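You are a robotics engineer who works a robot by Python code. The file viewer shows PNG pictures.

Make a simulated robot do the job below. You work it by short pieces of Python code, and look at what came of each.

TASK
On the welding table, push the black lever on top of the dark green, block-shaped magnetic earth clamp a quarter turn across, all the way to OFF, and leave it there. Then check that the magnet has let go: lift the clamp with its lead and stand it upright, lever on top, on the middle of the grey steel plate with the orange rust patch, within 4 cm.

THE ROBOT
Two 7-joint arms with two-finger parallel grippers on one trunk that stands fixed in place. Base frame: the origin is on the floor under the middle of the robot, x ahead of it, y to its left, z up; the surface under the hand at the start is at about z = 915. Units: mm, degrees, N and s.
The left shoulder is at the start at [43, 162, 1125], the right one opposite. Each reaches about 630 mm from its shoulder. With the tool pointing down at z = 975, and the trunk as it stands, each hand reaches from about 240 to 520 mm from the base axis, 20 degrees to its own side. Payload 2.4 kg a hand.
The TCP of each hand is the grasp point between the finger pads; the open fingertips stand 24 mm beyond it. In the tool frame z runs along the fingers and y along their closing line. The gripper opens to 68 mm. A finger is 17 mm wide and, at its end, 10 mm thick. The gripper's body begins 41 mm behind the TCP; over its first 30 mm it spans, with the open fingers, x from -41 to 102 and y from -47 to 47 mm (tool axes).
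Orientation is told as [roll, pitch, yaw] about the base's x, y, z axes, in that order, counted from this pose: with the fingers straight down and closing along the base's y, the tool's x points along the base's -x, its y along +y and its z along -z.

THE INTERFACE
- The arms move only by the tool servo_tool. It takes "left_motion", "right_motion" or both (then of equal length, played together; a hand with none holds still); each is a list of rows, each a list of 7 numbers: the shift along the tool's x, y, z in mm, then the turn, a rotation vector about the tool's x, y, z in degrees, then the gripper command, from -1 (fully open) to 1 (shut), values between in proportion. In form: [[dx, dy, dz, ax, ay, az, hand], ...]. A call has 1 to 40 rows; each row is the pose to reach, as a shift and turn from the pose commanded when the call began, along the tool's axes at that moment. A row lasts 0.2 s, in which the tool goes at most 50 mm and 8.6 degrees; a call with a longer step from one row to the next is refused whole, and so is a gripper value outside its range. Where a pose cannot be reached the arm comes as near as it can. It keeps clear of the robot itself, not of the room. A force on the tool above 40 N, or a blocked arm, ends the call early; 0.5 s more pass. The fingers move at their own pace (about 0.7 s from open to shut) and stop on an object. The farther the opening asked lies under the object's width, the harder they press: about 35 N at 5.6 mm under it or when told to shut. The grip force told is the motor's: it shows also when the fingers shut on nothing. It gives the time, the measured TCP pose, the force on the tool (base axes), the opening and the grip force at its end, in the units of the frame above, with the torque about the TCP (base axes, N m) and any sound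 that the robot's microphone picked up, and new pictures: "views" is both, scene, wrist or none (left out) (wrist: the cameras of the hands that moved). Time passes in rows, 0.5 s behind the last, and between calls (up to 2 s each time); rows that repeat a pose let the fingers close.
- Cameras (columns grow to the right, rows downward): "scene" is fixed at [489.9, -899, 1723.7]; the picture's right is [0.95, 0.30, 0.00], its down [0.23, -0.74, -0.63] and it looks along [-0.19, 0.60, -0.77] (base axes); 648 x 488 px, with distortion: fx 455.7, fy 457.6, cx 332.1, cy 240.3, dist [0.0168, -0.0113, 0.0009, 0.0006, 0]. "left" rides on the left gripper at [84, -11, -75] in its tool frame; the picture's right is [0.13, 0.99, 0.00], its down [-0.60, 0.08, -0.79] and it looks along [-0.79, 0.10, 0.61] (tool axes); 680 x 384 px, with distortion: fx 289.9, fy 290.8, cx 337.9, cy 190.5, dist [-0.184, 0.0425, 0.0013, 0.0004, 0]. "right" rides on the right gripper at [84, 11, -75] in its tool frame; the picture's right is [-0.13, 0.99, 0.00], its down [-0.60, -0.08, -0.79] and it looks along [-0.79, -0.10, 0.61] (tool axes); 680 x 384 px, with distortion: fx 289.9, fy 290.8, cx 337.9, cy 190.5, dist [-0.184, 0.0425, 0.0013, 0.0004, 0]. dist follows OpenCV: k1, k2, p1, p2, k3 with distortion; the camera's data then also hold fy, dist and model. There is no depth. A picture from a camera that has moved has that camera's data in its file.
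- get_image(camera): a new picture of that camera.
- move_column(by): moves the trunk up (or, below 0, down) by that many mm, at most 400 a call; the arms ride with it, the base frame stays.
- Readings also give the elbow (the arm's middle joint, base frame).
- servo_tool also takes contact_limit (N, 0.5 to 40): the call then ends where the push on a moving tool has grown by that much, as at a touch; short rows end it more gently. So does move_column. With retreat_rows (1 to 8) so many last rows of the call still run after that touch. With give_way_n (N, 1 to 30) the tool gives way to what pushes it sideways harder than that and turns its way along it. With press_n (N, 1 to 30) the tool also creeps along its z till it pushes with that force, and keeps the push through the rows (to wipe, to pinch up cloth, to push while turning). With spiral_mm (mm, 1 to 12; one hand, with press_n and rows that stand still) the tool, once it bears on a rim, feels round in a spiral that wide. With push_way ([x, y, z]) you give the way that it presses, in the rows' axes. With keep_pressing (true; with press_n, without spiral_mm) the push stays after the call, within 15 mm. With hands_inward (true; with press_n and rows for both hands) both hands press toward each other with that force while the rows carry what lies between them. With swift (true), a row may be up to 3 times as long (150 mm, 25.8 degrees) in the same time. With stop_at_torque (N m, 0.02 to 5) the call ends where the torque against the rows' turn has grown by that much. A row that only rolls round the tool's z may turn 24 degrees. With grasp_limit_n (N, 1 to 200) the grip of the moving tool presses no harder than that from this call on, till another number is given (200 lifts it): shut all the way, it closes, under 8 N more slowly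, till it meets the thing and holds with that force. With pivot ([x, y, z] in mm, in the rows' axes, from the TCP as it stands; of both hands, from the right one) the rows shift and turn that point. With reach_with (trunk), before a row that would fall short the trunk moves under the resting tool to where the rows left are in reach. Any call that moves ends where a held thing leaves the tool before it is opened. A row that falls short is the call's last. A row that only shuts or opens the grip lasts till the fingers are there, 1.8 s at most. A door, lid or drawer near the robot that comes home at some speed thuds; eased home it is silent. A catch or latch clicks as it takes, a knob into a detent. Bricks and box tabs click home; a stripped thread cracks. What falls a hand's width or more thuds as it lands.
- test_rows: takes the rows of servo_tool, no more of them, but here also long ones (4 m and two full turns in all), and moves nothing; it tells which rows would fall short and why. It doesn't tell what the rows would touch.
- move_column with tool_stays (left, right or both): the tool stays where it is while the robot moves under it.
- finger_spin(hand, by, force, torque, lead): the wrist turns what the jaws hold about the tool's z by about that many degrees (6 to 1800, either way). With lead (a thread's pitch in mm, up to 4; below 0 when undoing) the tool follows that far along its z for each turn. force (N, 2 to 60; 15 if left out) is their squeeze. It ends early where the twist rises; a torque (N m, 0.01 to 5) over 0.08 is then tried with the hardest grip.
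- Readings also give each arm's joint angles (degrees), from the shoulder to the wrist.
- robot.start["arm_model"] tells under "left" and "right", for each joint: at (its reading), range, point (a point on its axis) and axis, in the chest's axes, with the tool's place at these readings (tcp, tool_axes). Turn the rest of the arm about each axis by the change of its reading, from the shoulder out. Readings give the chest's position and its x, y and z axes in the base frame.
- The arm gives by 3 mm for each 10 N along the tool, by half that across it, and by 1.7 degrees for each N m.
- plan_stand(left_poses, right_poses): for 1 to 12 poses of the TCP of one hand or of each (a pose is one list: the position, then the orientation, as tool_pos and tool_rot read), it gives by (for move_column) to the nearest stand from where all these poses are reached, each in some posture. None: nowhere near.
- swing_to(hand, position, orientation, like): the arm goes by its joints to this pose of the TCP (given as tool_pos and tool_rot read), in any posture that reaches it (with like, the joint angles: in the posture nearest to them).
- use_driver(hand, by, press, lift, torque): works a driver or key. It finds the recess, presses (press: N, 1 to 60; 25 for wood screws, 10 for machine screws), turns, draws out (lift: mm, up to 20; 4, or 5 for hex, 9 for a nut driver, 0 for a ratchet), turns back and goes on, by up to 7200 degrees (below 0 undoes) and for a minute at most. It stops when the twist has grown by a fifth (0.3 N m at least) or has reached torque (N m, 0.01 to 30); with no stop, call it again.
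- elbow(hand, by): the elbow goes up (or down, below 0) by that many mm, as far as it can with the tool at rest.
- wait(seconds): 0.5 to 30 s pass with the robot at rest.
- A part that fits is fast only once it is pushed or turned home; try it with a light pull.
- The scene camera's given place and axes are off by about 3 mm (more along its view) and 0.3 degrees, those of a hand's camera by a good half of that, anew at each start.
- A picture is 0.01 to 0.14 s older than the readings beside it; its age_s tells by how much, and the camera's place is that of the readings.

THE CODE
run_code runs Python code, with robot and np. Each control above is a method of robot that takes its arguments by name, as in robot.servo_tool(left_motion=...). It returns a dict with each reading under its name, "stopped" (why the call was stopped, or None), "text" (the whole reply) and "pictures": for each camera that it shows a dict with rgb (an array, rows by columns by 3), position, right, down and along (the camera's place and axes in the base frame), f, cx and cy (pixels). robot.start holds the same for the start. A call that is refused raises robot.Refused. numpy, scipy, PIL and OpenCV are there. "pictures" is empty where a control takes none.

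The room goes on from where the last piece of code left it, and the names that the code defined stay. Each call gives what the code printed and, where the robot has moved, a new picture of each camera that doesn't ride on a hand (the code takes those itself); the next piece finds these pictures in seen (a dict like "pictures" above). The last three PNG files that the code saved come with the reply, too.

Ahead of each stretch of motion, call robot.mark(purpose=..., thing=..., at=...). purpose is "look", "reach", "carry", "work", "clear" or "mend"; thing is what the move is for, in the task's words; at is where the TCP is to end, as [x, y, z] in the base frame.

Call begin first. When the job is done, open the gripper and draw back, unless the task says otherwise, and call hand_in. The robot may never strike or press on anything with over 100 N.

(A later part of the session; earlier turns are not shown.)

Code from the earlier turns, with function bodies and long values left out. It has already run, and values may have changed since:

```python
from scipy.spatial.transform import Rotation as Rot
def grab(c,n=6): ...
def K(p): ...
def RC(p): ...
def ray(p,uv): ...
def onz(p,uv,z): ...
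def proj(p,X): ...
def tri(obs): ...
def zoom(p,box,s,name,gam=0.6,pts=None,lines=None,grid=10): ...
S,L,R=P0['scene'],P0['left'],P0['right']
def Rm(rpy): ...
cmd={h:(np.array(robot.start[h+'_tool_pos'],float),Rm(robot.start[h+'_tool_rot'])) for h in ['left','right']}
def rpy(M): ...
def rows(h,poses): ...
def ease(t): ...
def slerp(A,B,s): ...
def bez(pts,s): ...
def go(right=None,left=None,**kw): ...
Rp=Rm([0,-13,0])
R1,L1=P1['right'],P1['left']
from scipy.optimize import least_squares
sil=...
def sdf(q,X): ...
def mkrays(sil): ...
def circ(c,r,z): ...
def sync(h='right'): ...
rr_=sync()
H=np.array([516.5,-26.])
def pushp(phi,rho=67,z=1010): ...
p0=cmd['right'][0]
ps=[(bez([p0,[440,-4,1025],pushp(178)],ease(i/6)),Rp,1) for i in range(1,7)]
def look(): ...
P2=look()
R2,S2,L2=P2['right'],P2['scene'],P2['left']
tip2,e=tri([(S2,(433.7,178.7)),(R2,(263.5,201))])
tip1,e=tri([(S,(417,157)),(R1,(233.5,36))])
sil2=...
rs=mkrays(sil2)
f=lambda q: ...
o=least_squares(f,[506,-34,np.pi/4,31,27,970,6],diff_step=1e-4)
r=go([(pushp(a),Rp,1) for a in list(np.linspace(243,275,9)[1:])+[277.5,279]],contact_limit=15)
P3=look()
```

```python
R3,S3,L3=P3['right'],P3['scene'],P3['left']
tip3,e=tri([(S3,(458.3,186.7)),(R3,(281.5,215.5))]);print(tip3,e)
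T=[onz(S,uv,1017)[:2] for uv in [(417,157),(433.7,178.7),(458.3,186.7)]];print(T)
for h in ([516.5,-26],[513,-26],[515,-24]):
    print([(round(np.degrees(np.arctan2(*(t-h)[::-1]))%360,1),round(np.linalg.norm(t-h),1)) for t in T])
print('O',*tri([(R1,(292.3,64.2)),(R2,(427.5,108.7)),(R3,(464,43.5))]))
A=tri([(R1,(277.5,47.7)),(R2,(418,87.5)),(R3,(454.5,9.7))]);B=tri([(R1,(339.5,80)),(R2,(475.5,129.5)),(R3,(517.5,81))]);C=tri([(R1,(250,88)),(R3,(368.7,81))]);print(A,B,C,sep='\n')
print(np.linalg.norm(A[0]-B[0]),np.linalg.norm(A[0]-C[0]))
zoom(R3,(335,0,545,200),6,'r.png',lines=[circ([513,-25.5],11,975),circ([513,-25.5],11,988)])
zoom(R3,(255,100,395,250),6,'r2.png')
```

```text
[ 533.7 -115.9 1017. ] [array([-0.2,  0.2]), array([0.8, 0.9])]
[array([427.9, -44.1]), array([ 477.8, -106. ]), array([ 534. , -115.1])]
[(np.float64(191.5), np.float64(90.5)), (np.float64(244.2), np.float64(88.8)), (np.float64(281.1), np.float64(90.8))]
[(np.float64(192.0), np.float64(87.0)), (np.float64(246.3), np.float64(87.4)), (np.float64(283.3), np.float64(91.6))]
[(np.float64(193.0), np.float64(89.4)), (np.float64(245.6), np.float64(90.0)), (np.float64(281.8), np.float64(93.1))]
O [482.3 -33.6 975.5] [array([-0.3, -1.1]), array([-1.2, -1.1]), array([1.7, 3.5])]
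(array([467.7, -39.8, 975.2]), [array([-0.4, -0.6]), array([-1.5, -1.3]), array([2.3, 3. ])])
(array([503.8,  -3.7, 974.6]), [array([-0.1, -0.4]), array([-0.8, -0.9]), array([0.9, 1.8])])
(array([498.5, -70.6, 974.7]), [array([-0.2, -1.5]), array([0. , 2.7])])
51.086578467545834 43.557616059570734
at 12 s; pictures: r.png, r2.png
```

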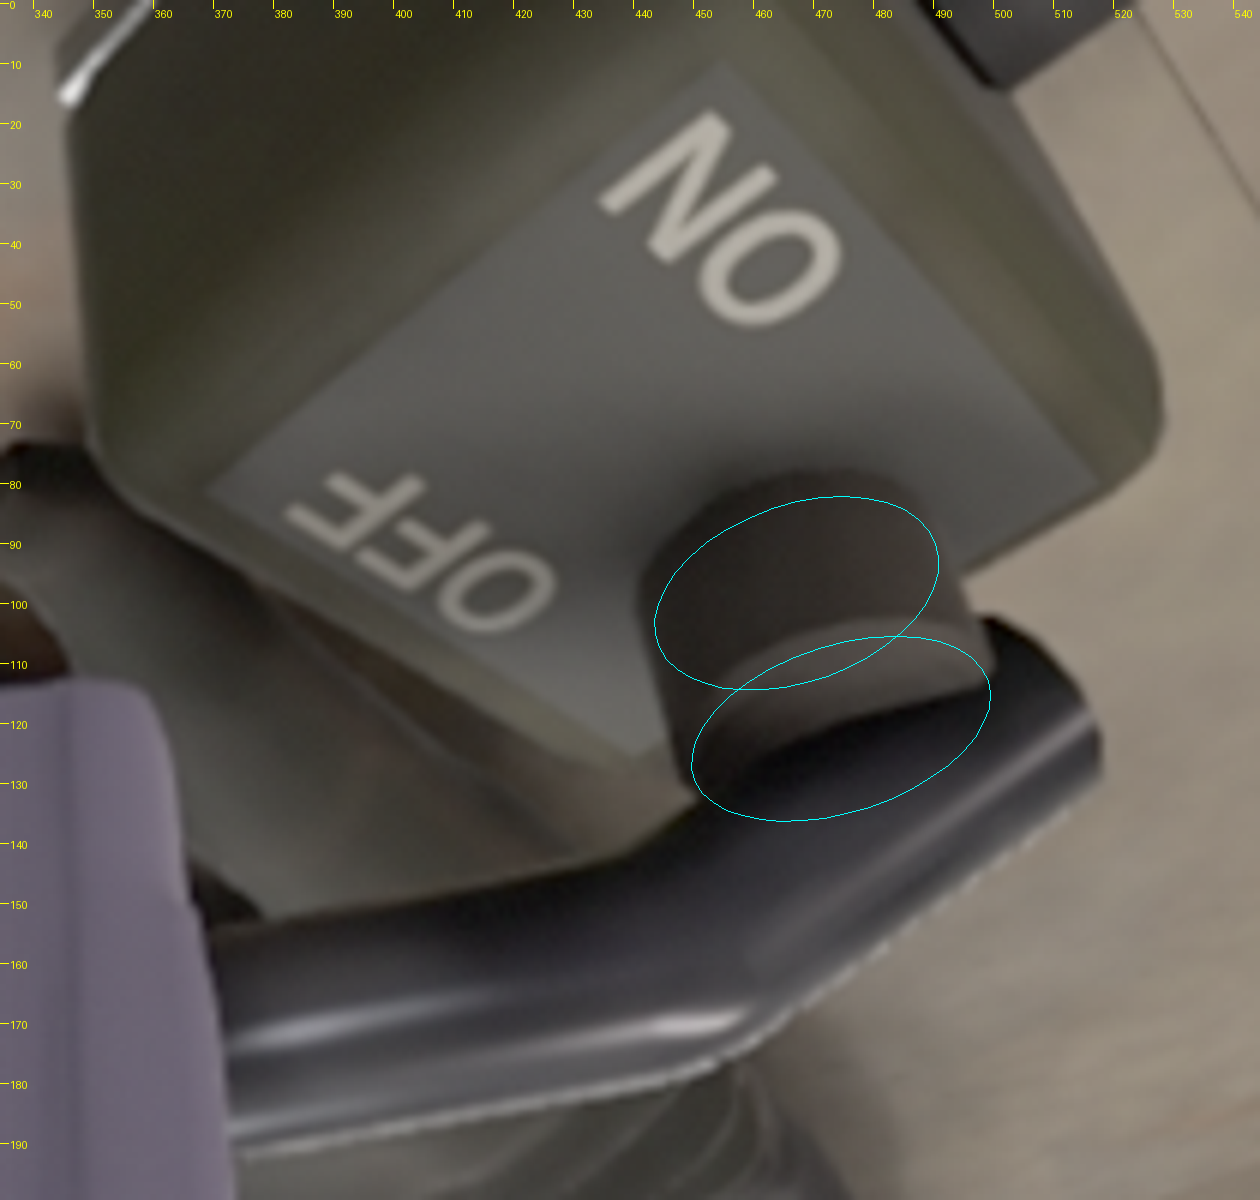

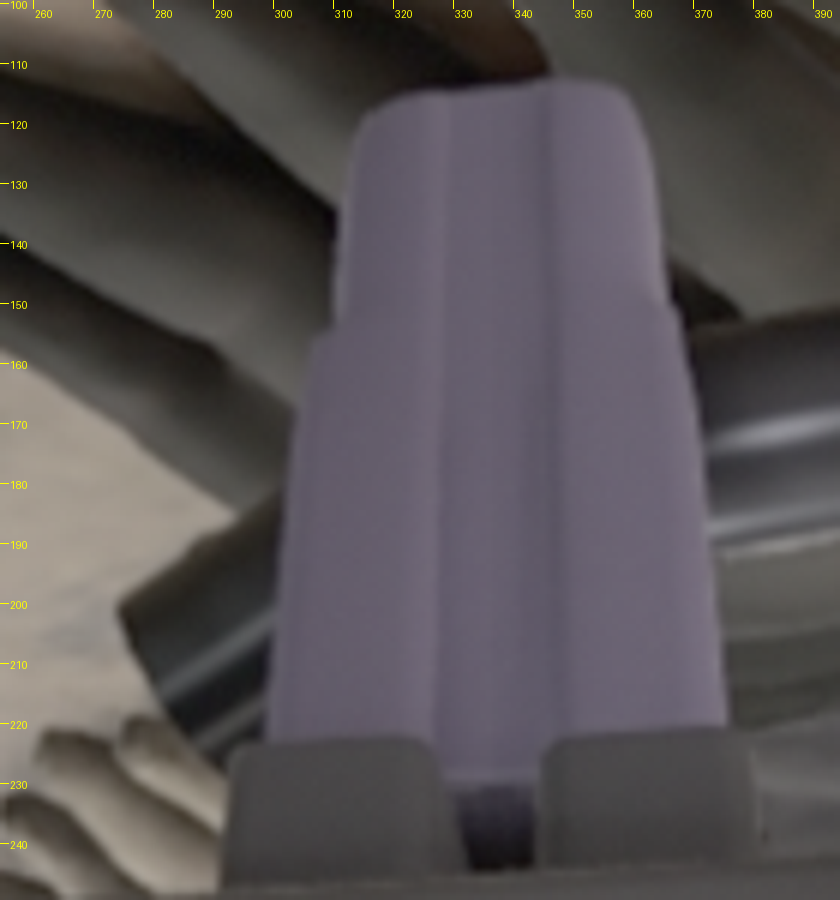

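```python
U=np.array([1,1,0])/2**.5;V=np.array([1,-1,0])/2**.5;Z=np.array([0,0,1.])
Cb=np.array([503.5,-36.8,0])
W=lambda u,v,z:Cb+u*U+v*V+z*Z
uvz=lambda X:np.array([(X-Cb)@U,(X-Cb)@V,X[2]])
# gland cylinder from silhouettes (right camera)
gs=[(R1,(311,14)),(R1,(319,6)),(R1,(334,38)),(R1,(342,27)),(R2,(447,39)),(R2,(463,26)),(R2,(470,73)),(R2,(487,61.5))]
def fg(q):
    o=[]
    for p,uv in gs:
        d=ray(p,uv);n=np.cross(d,V);n/=np.linalg.norm(n);o.append(abs((W(q[0],0,q[1])-p['position'])@n)-q[2])
    return o
o=least_squares(fg,[0,942,11]);print('gland u,z,r',o.x,o.fun)
Rs=Rm(robot.start['right_tool_rot']);ps_=np.array(robot.start['right_tool_pos'])
print('finger corners',proj(R,[ps_+Rs@np.array([x,y,24]) for x in (8.5,-8.5) for y in (-34,34)]))
lev=np.array([[516,-10,987],[524,-41,1003],[529,-88,1003],[534,-115.5,1017]])
def box(x,y,z,n=6): return np.array(np.meshgrid(np.linspace(*x,n),np.linspace(*y,n*2),np.linspace(*z,n*3))).reshape(3,-1).T
def gpts(g):
    w=(1-g)*17
    return np.vstack([box((-8.5,8.5),(s*w,s*(w+12)),(-41,24)) for s in(-1,1)]+[box((-22,22),(-50,50),(-75,-41)),box((-41,-20),(-25,25),(-90,-50)),box((65,102),(-10,32),(-95,-58))])
def dseg(X,a,b):
    t=np.clip((X-a)@(b-a)/((b-a)@(b-a)),0,1);return np.linalg.norm(X-a-np.outer(t,b-a),axis=1)
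def clear(p,M,g):
    X=p+gpts(g)@M.T
    return np.array([min(dseg(X,a,b).min() for a,b in zip(lev,lev[1:]))-7.5,sdf([*Cb[:2],np.pi/4,32.7,29.3,973,7],X).min(),dseg(X,W(0,-29,942),W(0,-50,942)).min()-11,X[:,2].min()-915])
Rg=Rm([0,-45,45]);G=W(-25,0,971);PG=G-38*Rg[:,2]
p0,M0=cmd['right'];ps=[]
for i in range(1,13):
    s=ease(i/12)
    ps.append((bez([p0,[470,-84,1012],PG],s),slerp(M0,Rg,s),1 if i<6 else -1))
    print(i,ps[-1][0],clear(*ps[-1]))
print(clear(G,Rg,-1))
Rpl=Rm([0,-45,-5])
print(robot.test_rows(right_motion=rows('right',ps+[(G,Rg,-1),(G+50*Z,Rg,1),([307,-560,1030],Rpl,1),([307,-560,980],Rpl,1)]))['text'])
zoom(R,(200,90,480,260),5,'r.png',pts=[ps_+Rs@np.array([x,y,z]) for x in (8.5,-8.5) for y in (-34,34) for z in (24,0)])
```

```text
gland u,z,r [ -1.7 947.6  10.8] [ 0.8 -0.1  0.8 -0.2 -0.5 -0.1 -0.2 -0.4]
finger corners [[259.  121.5]
 [414.6 105.2]
 [270.3 148.6]
 [412.4 135.2]]
1 [ 508.7  -83.8 1010.1] [ 0.6 12.2 62.7 69.7]
2 [ 504.9  -83.7 1010.2] [ 4.2 12.  61.6 69.6]
3 [ 499.1  -83.6 1010.2] [ 9.7 12.4 60.1 69.5]
4 [ 492.4  -83.2 1010. ] [14.5 13.4 58.5 69.1]
5 [ 485.4  -82.5 1009.3] [18.9 14.6 56.8 68.3]
6 [ 479.2  -81.3 1008. ] [20.9 12.4 40.  65.3]
7 [ 474.2  -79.8 1006.1] [20.3 12.6 41.5 64. ]
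8 [ 470.7  -78.1 1003.9] [18.6 13.  42.2 62.8]
9 [ 468.5  -76.3 1001.7] [16.2 13.3 42.2 61.6]
10 [467.4 -74.8 999.7] [14.4 13.6 41.8 57.5]
11 [466.9 -73.8 998.3] [13.4 13.7 41.4 53.2]
12 [466.8 -73.5 997.9] [13.2 13.7 41.2 51.8]
[13.   4.7  3.2 24.9]
every row is in reach
at 12 s; pictures: scene, r.png
```

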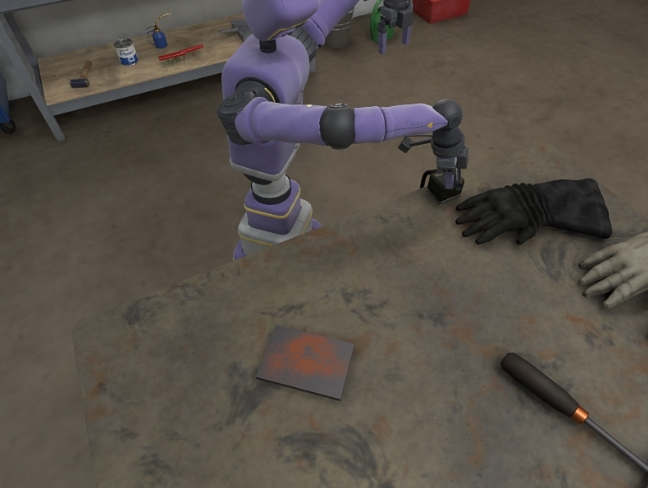

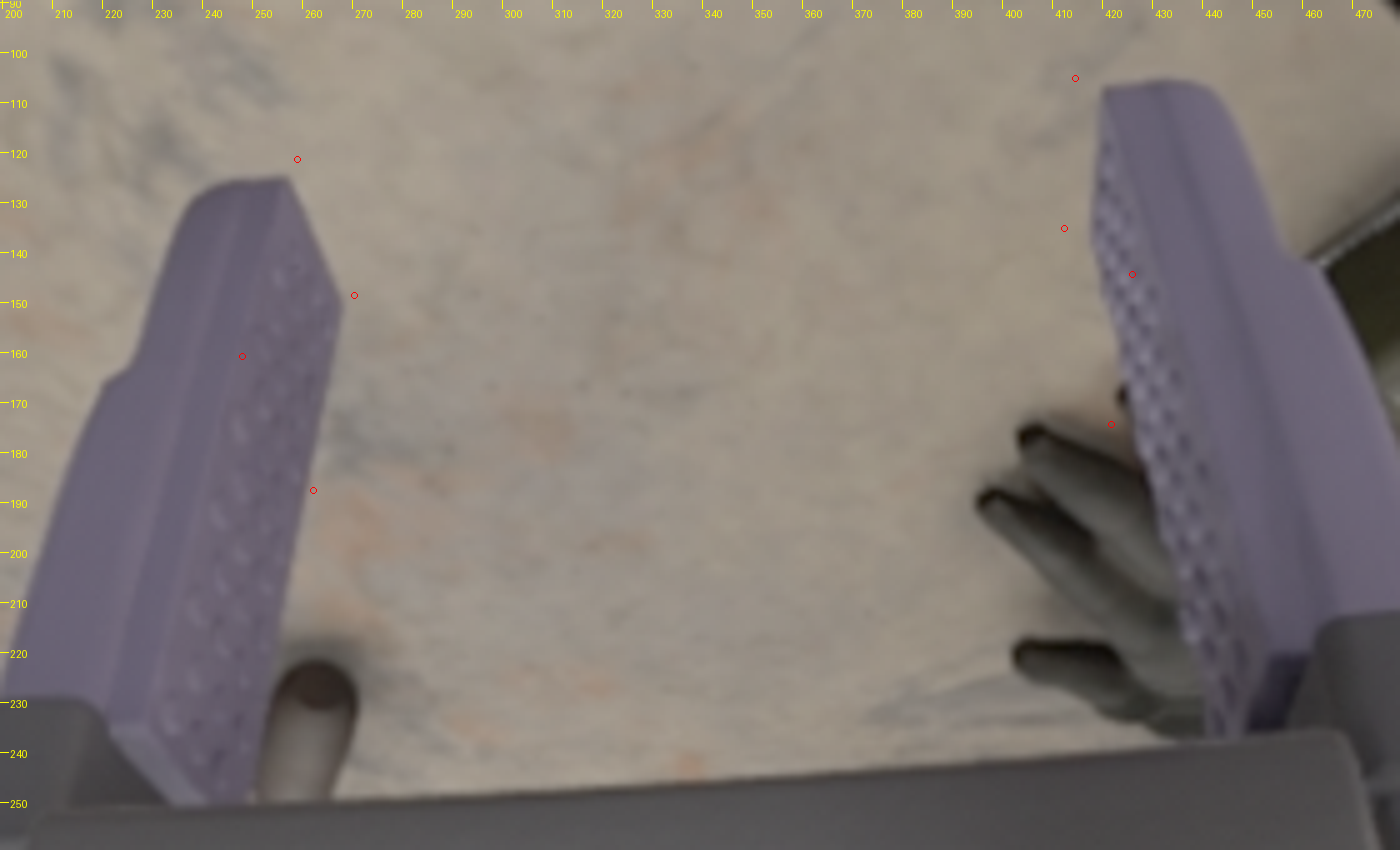

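```python
Cb=np.array([504.7,-36.8,0]);G=W(-27,0,972);PG=G-36*Rg[:,2]
cmd['right']=(np.array(r['right_tool_pos'],float),Rm(r['right_tool_rot']))
p0,M0=cmd['right'];ps=[]
for i in range(1,13):
    s=ease(i/12)
    ps.append((bez([p0,[470,-84,1012],PG],s),slerp(M0,Rg,s),1 if i<6 else -1))
robot.mark(purpose='reach',thing='magnetic earth clamp',at=list(G))
r=go(ps)
P4=look();print(PG)
zoom(P4['right'],(190,0,490,260),4,'r.png',grid=20)
```

```text
clock: 15.1
left_tool_pos: [297.2, 200.2, 1164.4]
left_tool_rot: [-0.1, -3.1, -34.8]
left_ft_force: [0.2, -0.7, 0.2]
left_moment: [-0.01, 0.0, -0.01]
left_grip_width: 67.8
left_finger_force: 0.1
left_joint angles: [139.5, 57.7, -94.6, 105.2, 122.0, -111.4, 18.7]
left_elbow: [153.4, 348.9, 1227.8]
right_tool_pos: [467.3, -74.5, 995.3]
right_tool_rot: [-0.1, -45.1, 44.9]
right_ft_force: [-0.5, 0.1, -0.6]
right_moment: [0.01, 0.0, -0.01]
right_grip_width: 68.1
right_finger_force: 0.1
right_joint angles: [110.0, 44.5, -112.2, 100.1, 87.8, -32.1, 14.3]
right_elbow: [225.2, -311.2, 1162.7]
right joints allow a turn about the tool's z of: [160.0, -180.0]
trunk travel left (down, up): [-339.0, 510.0]
chest position: [27.5, -0.1, 1126.0]
chest axes: [[0.9953, 0.0, -0.0967], [0.0, 1.0, -0.0004], [0.0967, 0.0004, 0.9953]]
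[467.6 -73.9 997.5]
at 15 s; pictures: scene, s.png, l.png, r.png
```

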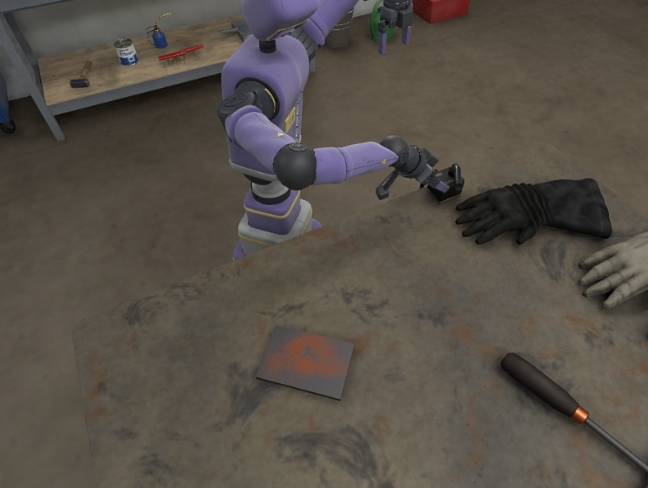

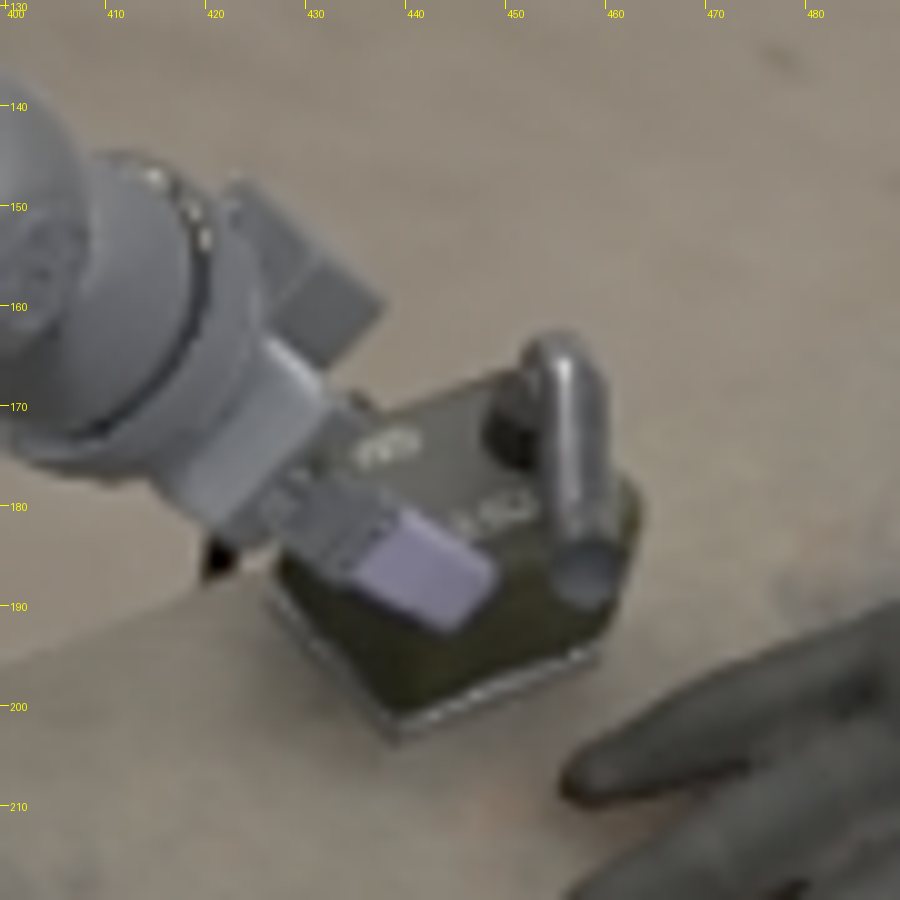

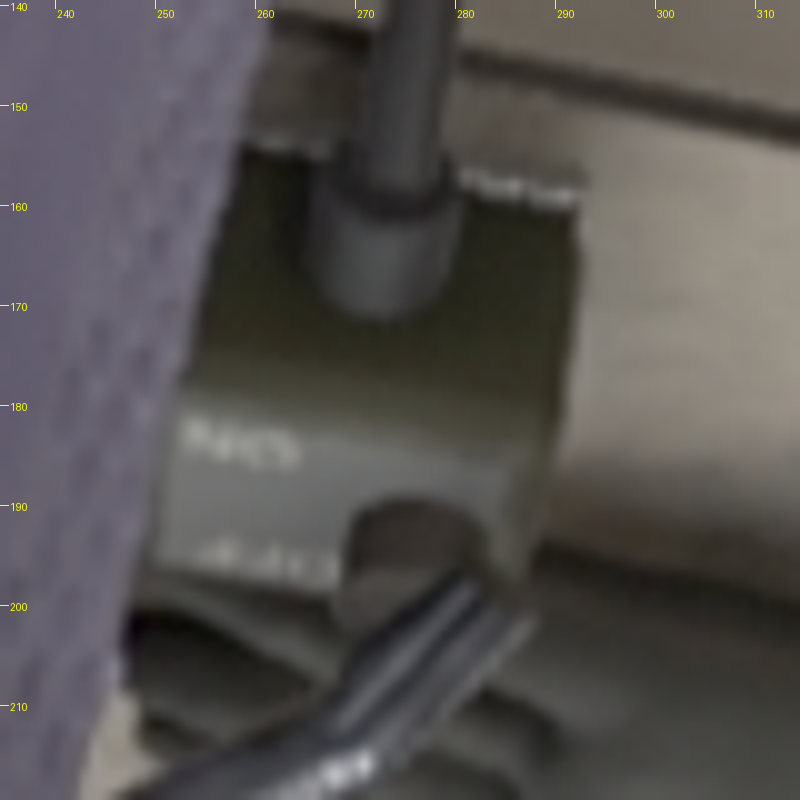

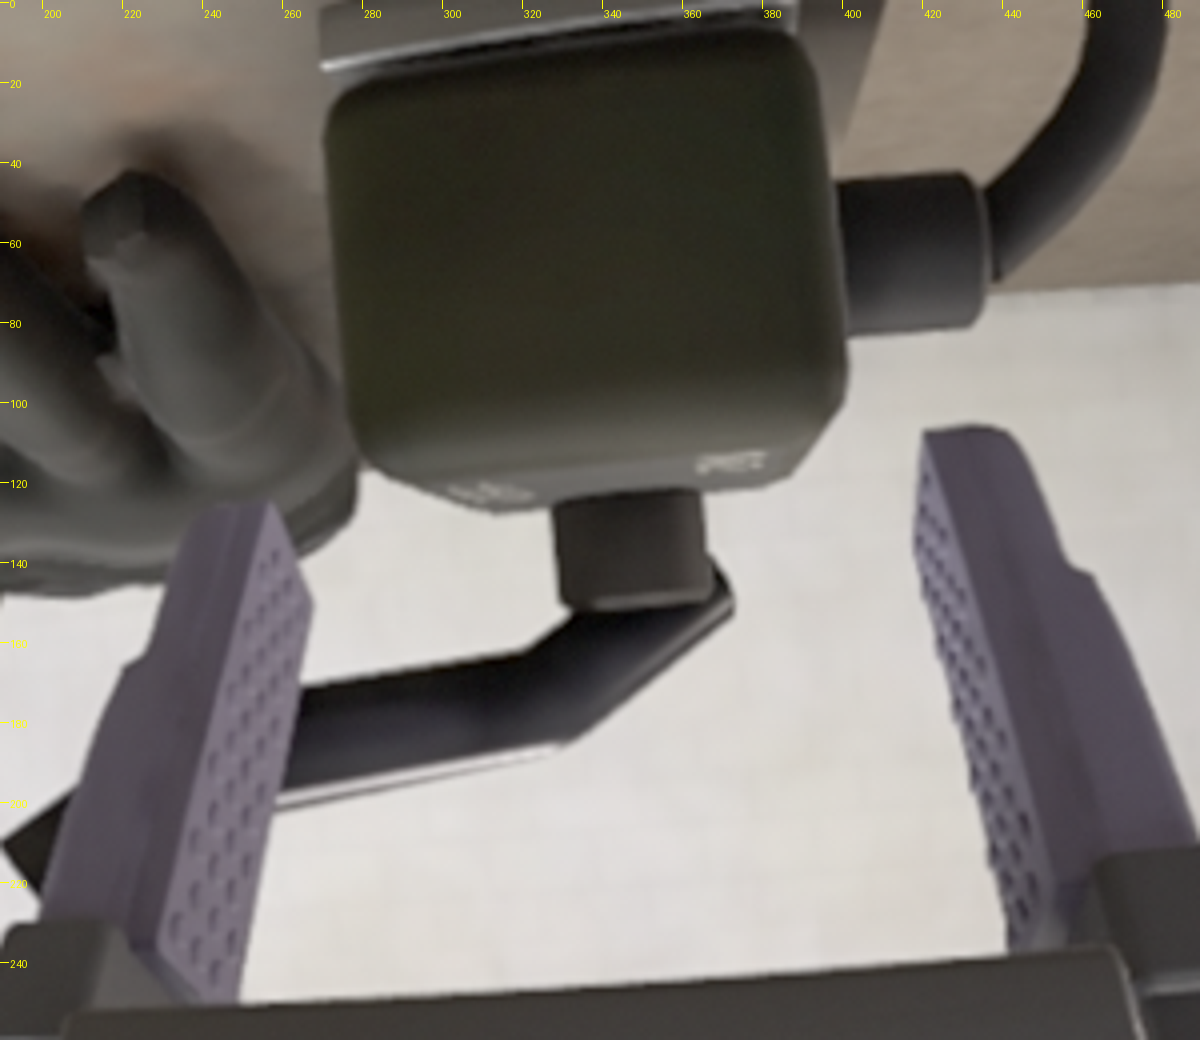

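```python
R4=P4['right']
def corr(p,t,w):
    q=dict(p);M=RC(p);q['position']=np.array(p['position'])+M.T@np.array(t)
    M2=Rot.from_rotvec(w,degrees=True).as_matrix()@M;q['right'],q['down'],q['along']=M2;return q
fc=np.array([ps_+Rs@np.array([x,y,24]) for x in (8.5,-8.5) for y in (-34,34)])
fuv=np.array([(257.3,125),(420,107),(268,150.5),(417.6,136.5)])
oc=least_squares(lambda q:np.r_[(proj(corr(R,q[:3],q[3:]),fc)-fuv).ravel(),q[:3]/2.5,q[3:]/.2],np.zeros(6));print('mount',oc.x,oc.fun)
for cq in (np.zeros(6),oc.x):
    c_=lambda p:corr(p,cq[:3],cq[3:])
    sl=[(c_(p),uv) for p,uv in sil2]+[(c_(R3),[(345.5,22),(348,62),(350,76),(357,85),(400,107),(430,125),(505,20),(524,52),(528.5,68),(523,78),(500,92.5)]),
     (c_(R4),[(270.3,36),(273,65),(276,97),(281,114),(300,124),(315,128),(380,121),(393,109),(401.5,92),(398,42),(395,22)]*2)]
    rs=mkrays(sl)
    o=least_squares(lambda q:[sdf(q,X).min()*w for X,w in rs]+[(q[6]-7)*.3],[504,-36,np.pi/4,32,29,972,7],diff_step=1e-4)
    print(o.x,np.degrees(o.x[2]),np.std(o.fun),uvz(np.r_[o.x[:2],0]))
    gs=[(c_(p),uv) for p,uv in [(R1,(311,14)),(R1,(319,6)),(R1,(334,38)),(R1,(342,27)),(R2,(447,39)),(R2,(463,26)),(R2,(470,73)),(R2,(487,61.5)),(R4,(402,44.7)),(R4,(428,42.3)),(R4,(404,83.3)),(R4,(428,81.3))]]
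    print('gland',least_squares(fg,[0,942,11]).x)
print(uvz(np.array(r['right_tool_pos'])))
M4=Rm(r['right_tool_rot']);print('tcp now from camera',uvz(R4['position']-M4@np.array([84,11,-75])))
print(Rs.T@(R['position']-ps_),M4.T@(R4['position']-np.array(r['right_tool_pos'])))
```

```text
mount [-0.7 -2.1  5.1  0.   0.  -0. ] [-0.1 -1.5 -0.3 -0.5  1.2  1.  -0.8  1.1 -0.3 -0.8  2.   0.1  0.  -0.2]
[502.9 -36.9   0.8  33.1  29.5 972.7   7.3] 45.78823059047059 0.8025115891351854 [-1.4 -1.2  0. ]
gland [ -0.6 944.2  10.8]
[503.9 -37.9   0.8  32.4  28.8 971.1   6.8] 44.28524394878887 0.7738884316465799 [-1.3  0.2  0. ]
gland [ -0.8 943.9  10.5]
[-53.1   0.2 995.3]
tcp now from camera [-51.6   0.1 996.4]
[ 84.2  11.3 -76.8] [ 82.2  11.1 -74.7]
at 15 s; pictures: none, as the robot has not moved
```

```python
cmd['right']=(W(-52.4,0.15,996.0),Rg)
G=W(-27,-0.3,970.2);p0=cmd['right'][0]
robot.mark(purpose='reach',thing='magnetic earth clamp',at=list(G))
r=go([(p0+(G-p0)*s,Rg,-1) for s in np.linspace(0,1,9)[1:]],contact_limit=6)
if not r['stopped']:
    r=go([(G,Rg,1)]*2)
P5=look();print(G)
zoom(P5['right'],(190,0,520,260),4,'r.png',grid=20)
```

```text
clock: 17.1
left_tool_pos: [297.3, 200.5, 1164.4]
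left_tool_rot: [-0.1, -3.1, -34.8]
left_ft_force: [0.7, -0.7, -0.3]
left_moment: [-0.02, -0.02, 0.02]
left_grip_width: 67.8
left_finger_force: 0.1
left_joint angles: [139.5, 57.7, -94.5, 105.3, 122.0, -111.4, 18.7]
left_elbow: [153.4, 348.9, 1227.8]
right_tool_pos: [485.4, -56.3, 970.8]
right_tool_rot: [-0.1, -45.3, 45.0]
right_ft_force: [-0.1, 0.8, -0.1]
right_moment: [-0.04, 0.01, 0.02]
right_grip_width: 68.1
right_finger_force: 0.0
right_joint angles: [104.8, 38.2, -111.9, 92.5, 86.5, -29.1, 13.9]
right_elbow: [242.7, -290.0, 1150.4]
right joints allow a turn about the tool's z of: [160.0, -180.0]
trunk travel left (down, up): [-339.0, 510.0]
chest position: [27.8, 0.1, 1126.0]
chest axes: [[0.9953, -0.0001, -0.0969], [0.0, 1.0, -0.0006], [0.0969, 0.0006, 0.9953]]
clock: 18.1
left_tool_pos: [297.1, 200.7, 1164.4]
left_tool_rot: [-0.1, -3.1, -34.8]
left_ft_force: [-0.5, 0.4, 0.4]
left_mean force: [-0.23, -0.16, -0.05]
left_moment: [0.0, 0.02, 0.0]
left_grip_width: 67.8
left_finger_force: 0.1
left_joint angles: [139.5, 57.7, -94.6, 105.2, 122.0, -111.4, 18.7]
left_elbow: [150.1, 351.5, 1227.3]
right_tool_pos: [485.0, -55.8, 971.1]
right_tool_rot: [0.0, -45.1, 45.0]
right_ft_force: [0.2, 0.2, 2.0]
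right_mean force: [-0.31, 0.38, 0.81]
right_moment: [0.02, 0.0, -0.01]
right_grip_width: 59.8
right_finger_force: 35.2
right_joint angles: [104.8, 38.2, -111.8, 92.4, 86.9, -29.2, 13.6]
right_elbow: [242.7, -290.0, 1150.4]
right joints allow a turn about the tool's z of: [160.0, -180.0]
trunk travel left (down, up): [-339.0, 510.0]
chest position: [27.3, 0.4, 1126.1]
chest axes: [[0.9953, 0.0, -0.0965], [-0.0001, 1.0, -0.0007], [0.0965, 0.0008, 0.9953]]
[485.4 -55.7 970.2]
at 18 s; pictures: scene, s.png, l.png, r.png
```

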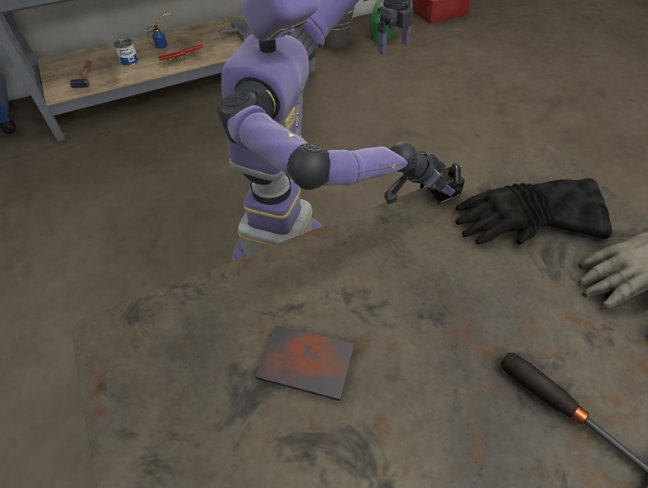

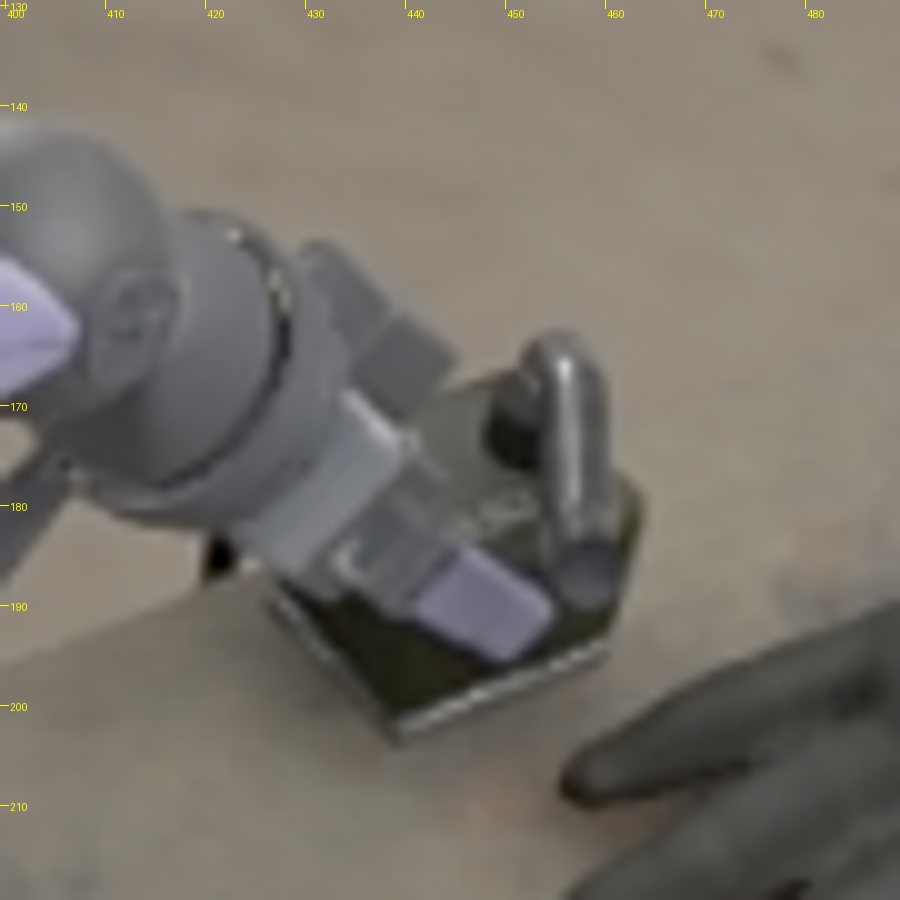

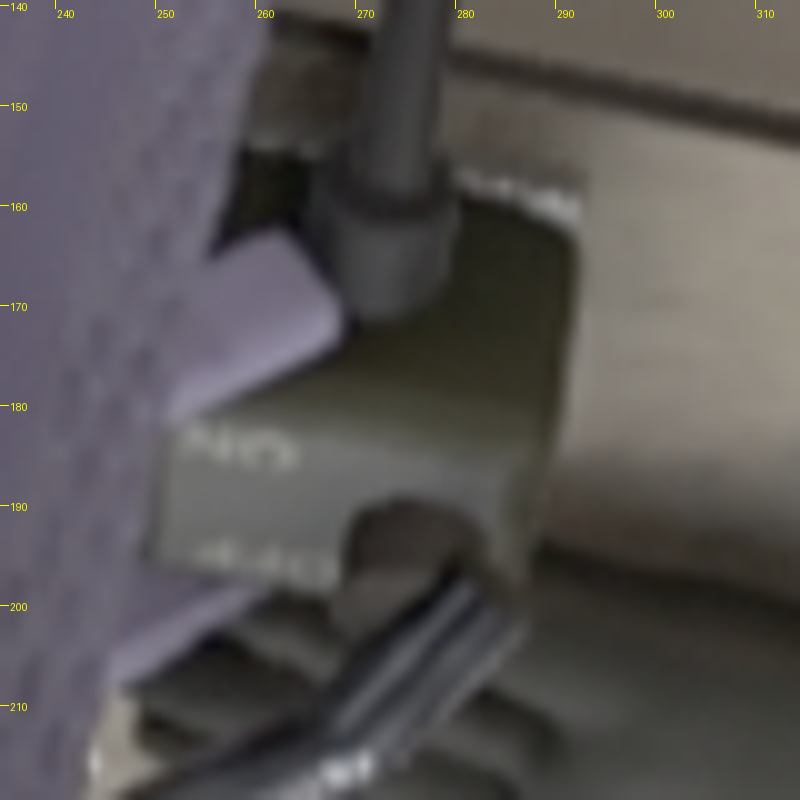

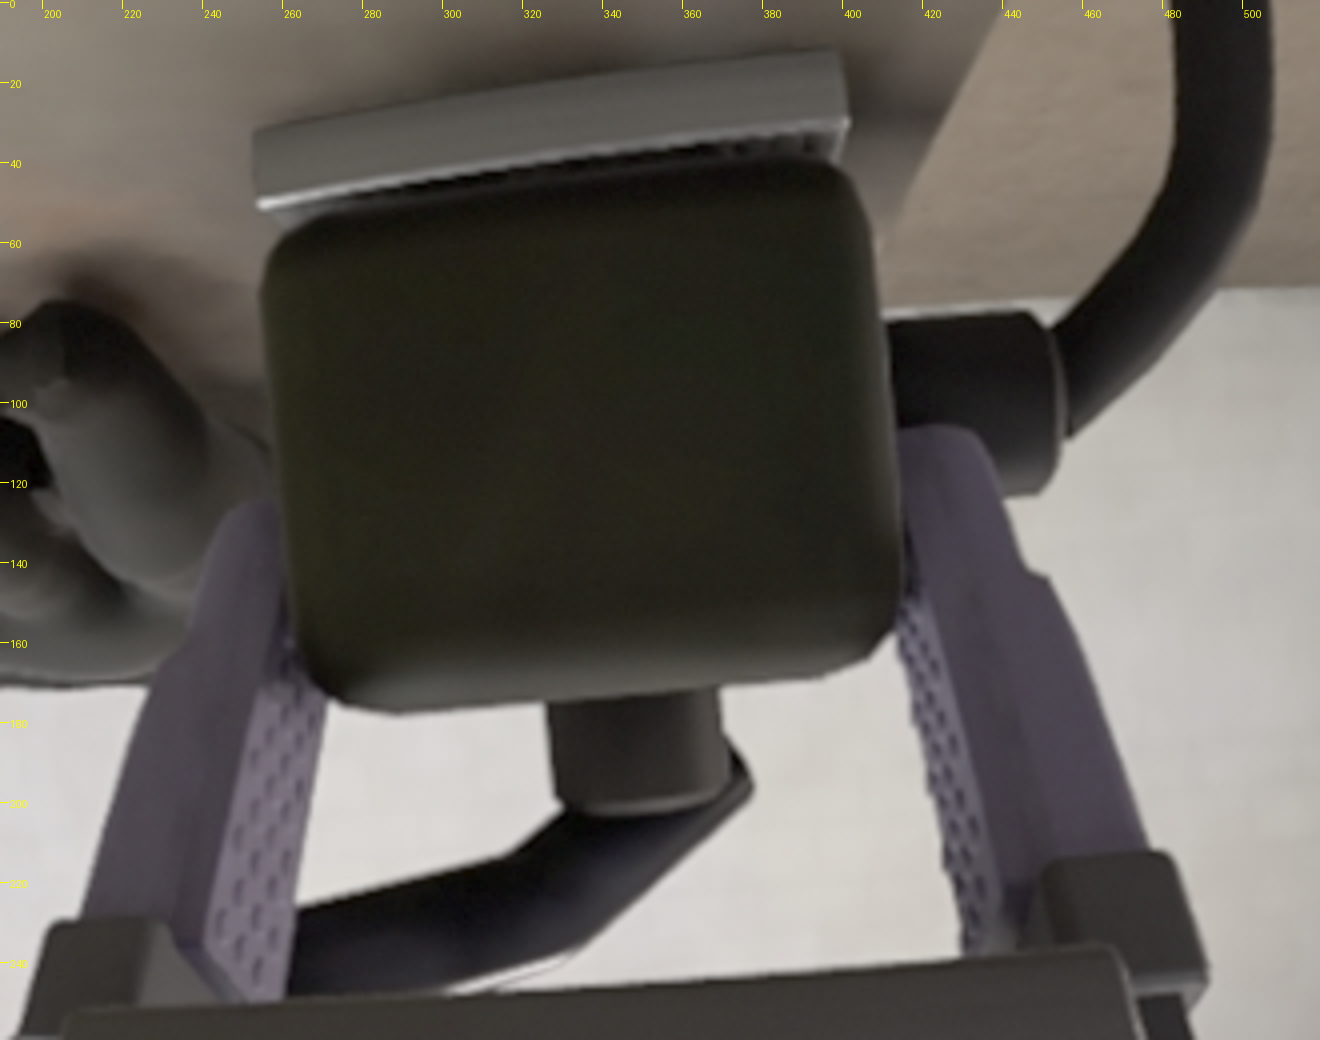

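```python
robot.mark(purpose='carry',thing='magnetic earth clamp',at=list(G+30*Z))
r=go([(G+Z*h,Rg,1) for h in (2,5,10,15,20,25,30)],contact_limit=22)
P6=look()
zoom(P6['right'],(190,0,520,260),4,'r.png',grid=20)
```

```text
clock: 19.9
left_tool_pos: [297.3, 200.3, 1164.4]
left_tool_rot: [0.0, -3.0, -34.8]
left_ft_force: [0.2, 1.0, -0.9]
left_moment: [0.0, 0.01, 0.0]
left_grip_width: 67.8
left_finger_force: 0.1
left_joint angles: [139.7, 57.9, -94.5, 105.5, 122.2, -111.5, 18.9]
left_elbow: [151.9, 353.1, 1227.8]
right_tool_pos: [484.8, -56.3, 1000.2]
right_tool_rot: [-0.4, -44.6, 45.3]
right_ft_force: [-0.3, 0.2, -9.4]
right_moment: [-0.31, 0.04, 0.02]
right_grip_width: 59.8
right_finger_force: 34.9
right_joint angles: [108.4, 38.9, -109.5, 93.6, 90.1, -34.2, 12.6]
right_elbow: [240.1, -291.1, 1161.0]
right joints allow a turn about the tool's z of: [200.0, -180.0]
trunk travel left (down, up): [-339.0, 510.0]
chest position: [30.1, 0.7, 1125.6]
chest axes: [[0.9952, 0.0, -0.0981], [0.0, 1.0, -0.0004], [0.0981, 0.0004, 0.9952]]
at 20 s; pictures: scene, s.png, l.png, r.png
```

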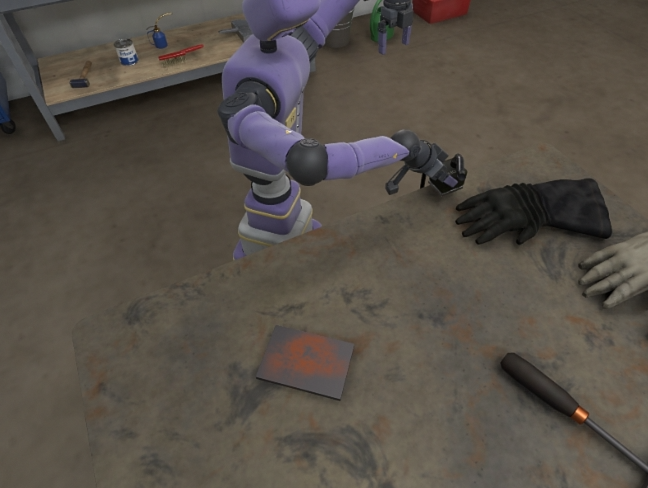

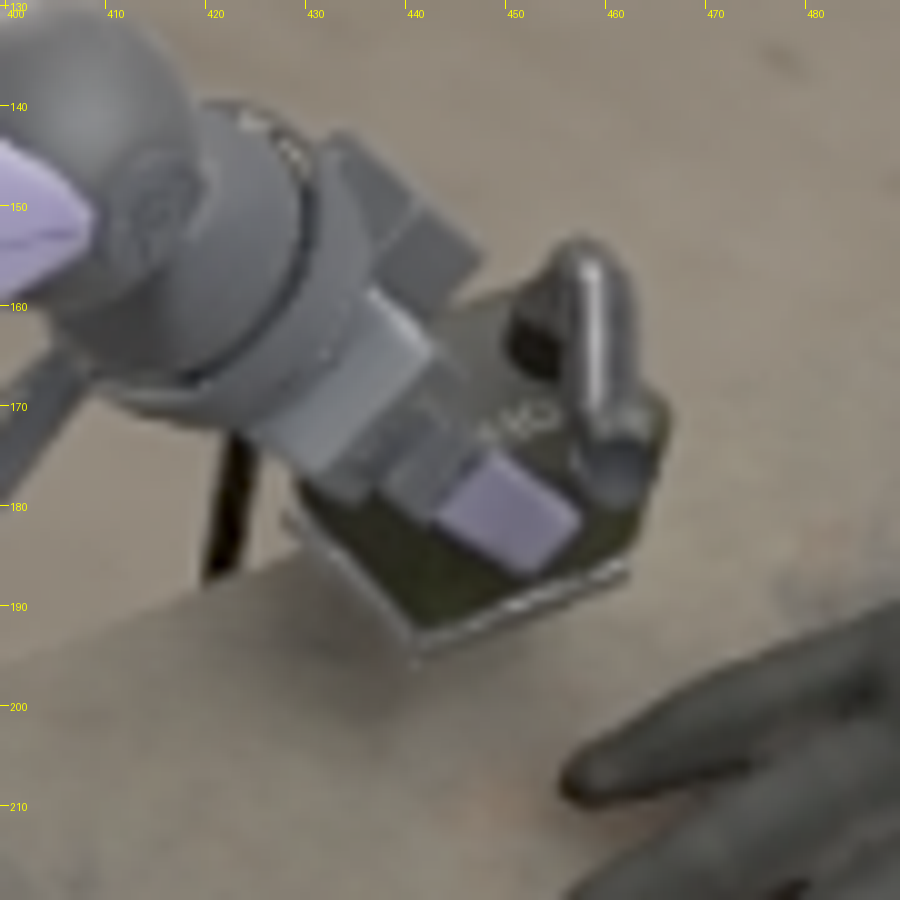

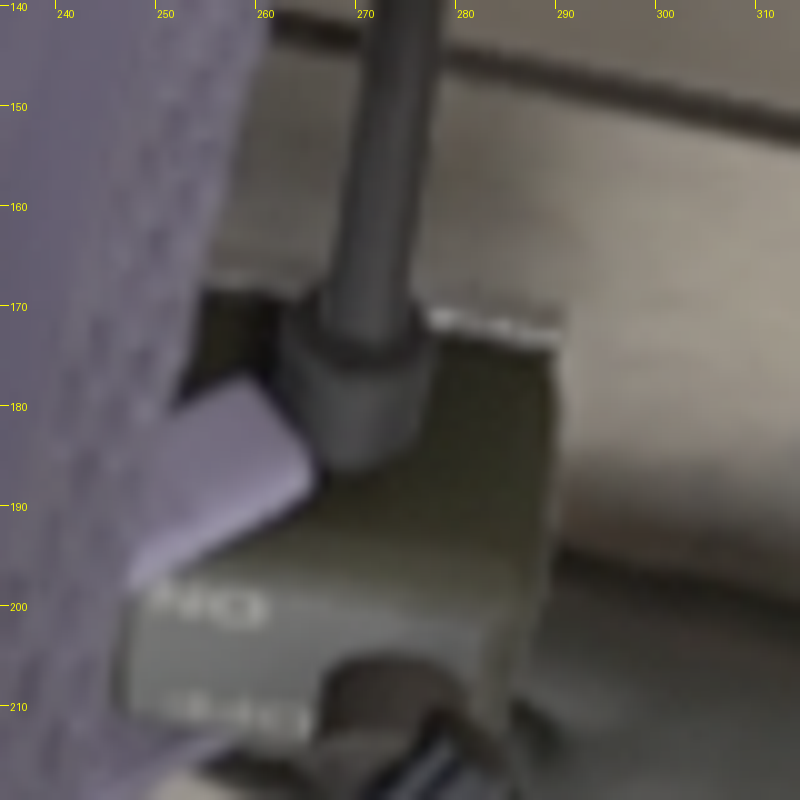

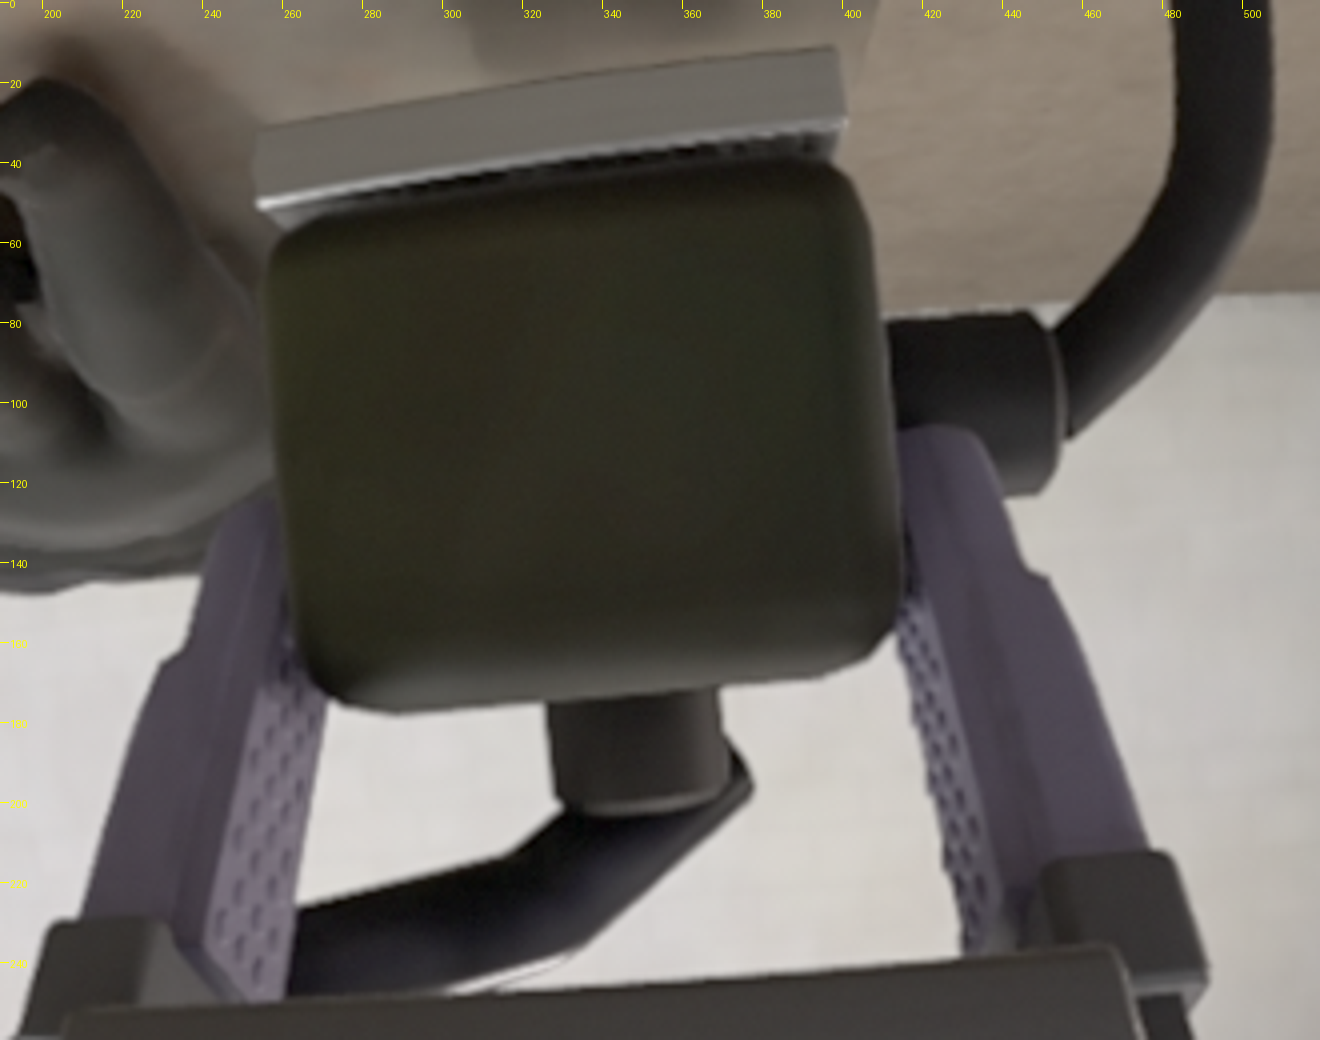

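```python
Rpl=Rm([0.3,-45.3,0]);D=np.array([331-26,-562,1000.])
p0,M0=cmd['right'];n=26
ps=[(bez([p0,[440,-130,1025],[325,-500,1030],D],ease(i/n)),slerp(M0,Rpl,ease(i/n)),1) for i in range(1,n+1)]
robot.mark(purpose='carry',thing='magnetic earth clamp',at=[305,-562,980])
r=go(ps)
P7={c:grab(c,4) for c in ['scene','left','right']}
zoom(P7['right'],(0,0,680,384),2,'r.png',grid=50)
zoom(P7['scene'],(200,220,400,420),5,'s.png',grid=20)
```

```text
clock: 25.7
left_tool_pos: [297.6, 199.3, 1165.8]
left_tool_rot: [0.1, -3.0, -34.8]
left_ft_force: [-0.5, -0.5, 0.6]
left_moment: [0.02, 0.02, 0.01]
left_grip_width: 67.8
left_finger_force: 0.0
left_joint angles: [139.3, 57.7, -94.6, 104.9, 121.8, -111.4, 18.3]
left_elbow: [152.2, 349.1, 1228.2]
right_tool_pos: [303.6, -562.0, 1001.0]
right_tool_rot: [1.3, -44.8, -0.2]
right_ft_force: [-0.6, 3.6, -7.7]
right_moment: [0.23, 0.31, 0.22]
right_grip_width: 59.8
right_finger_force: 35.0
right_joint angles: [124.9, 100.3, -111.1, 59.4, 113.8, -61.8, -47.8]
right_elbow: [31.5, -404.9, 1108.9]
right joints allow a turn about the tool's z of: [220.0, -120.0]
trunk travel left (down, up): [-339.0, 510.0]
chest position: [26.4, -2.3, 1125.9]
chest axes: [[0.9954, 0.0002, -0.0955], [0.0, 1.0, 0.0017], [0.0955, -0.0017, 0.9954]]
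at 26 s; pictures: scene, r.png, s.png
```

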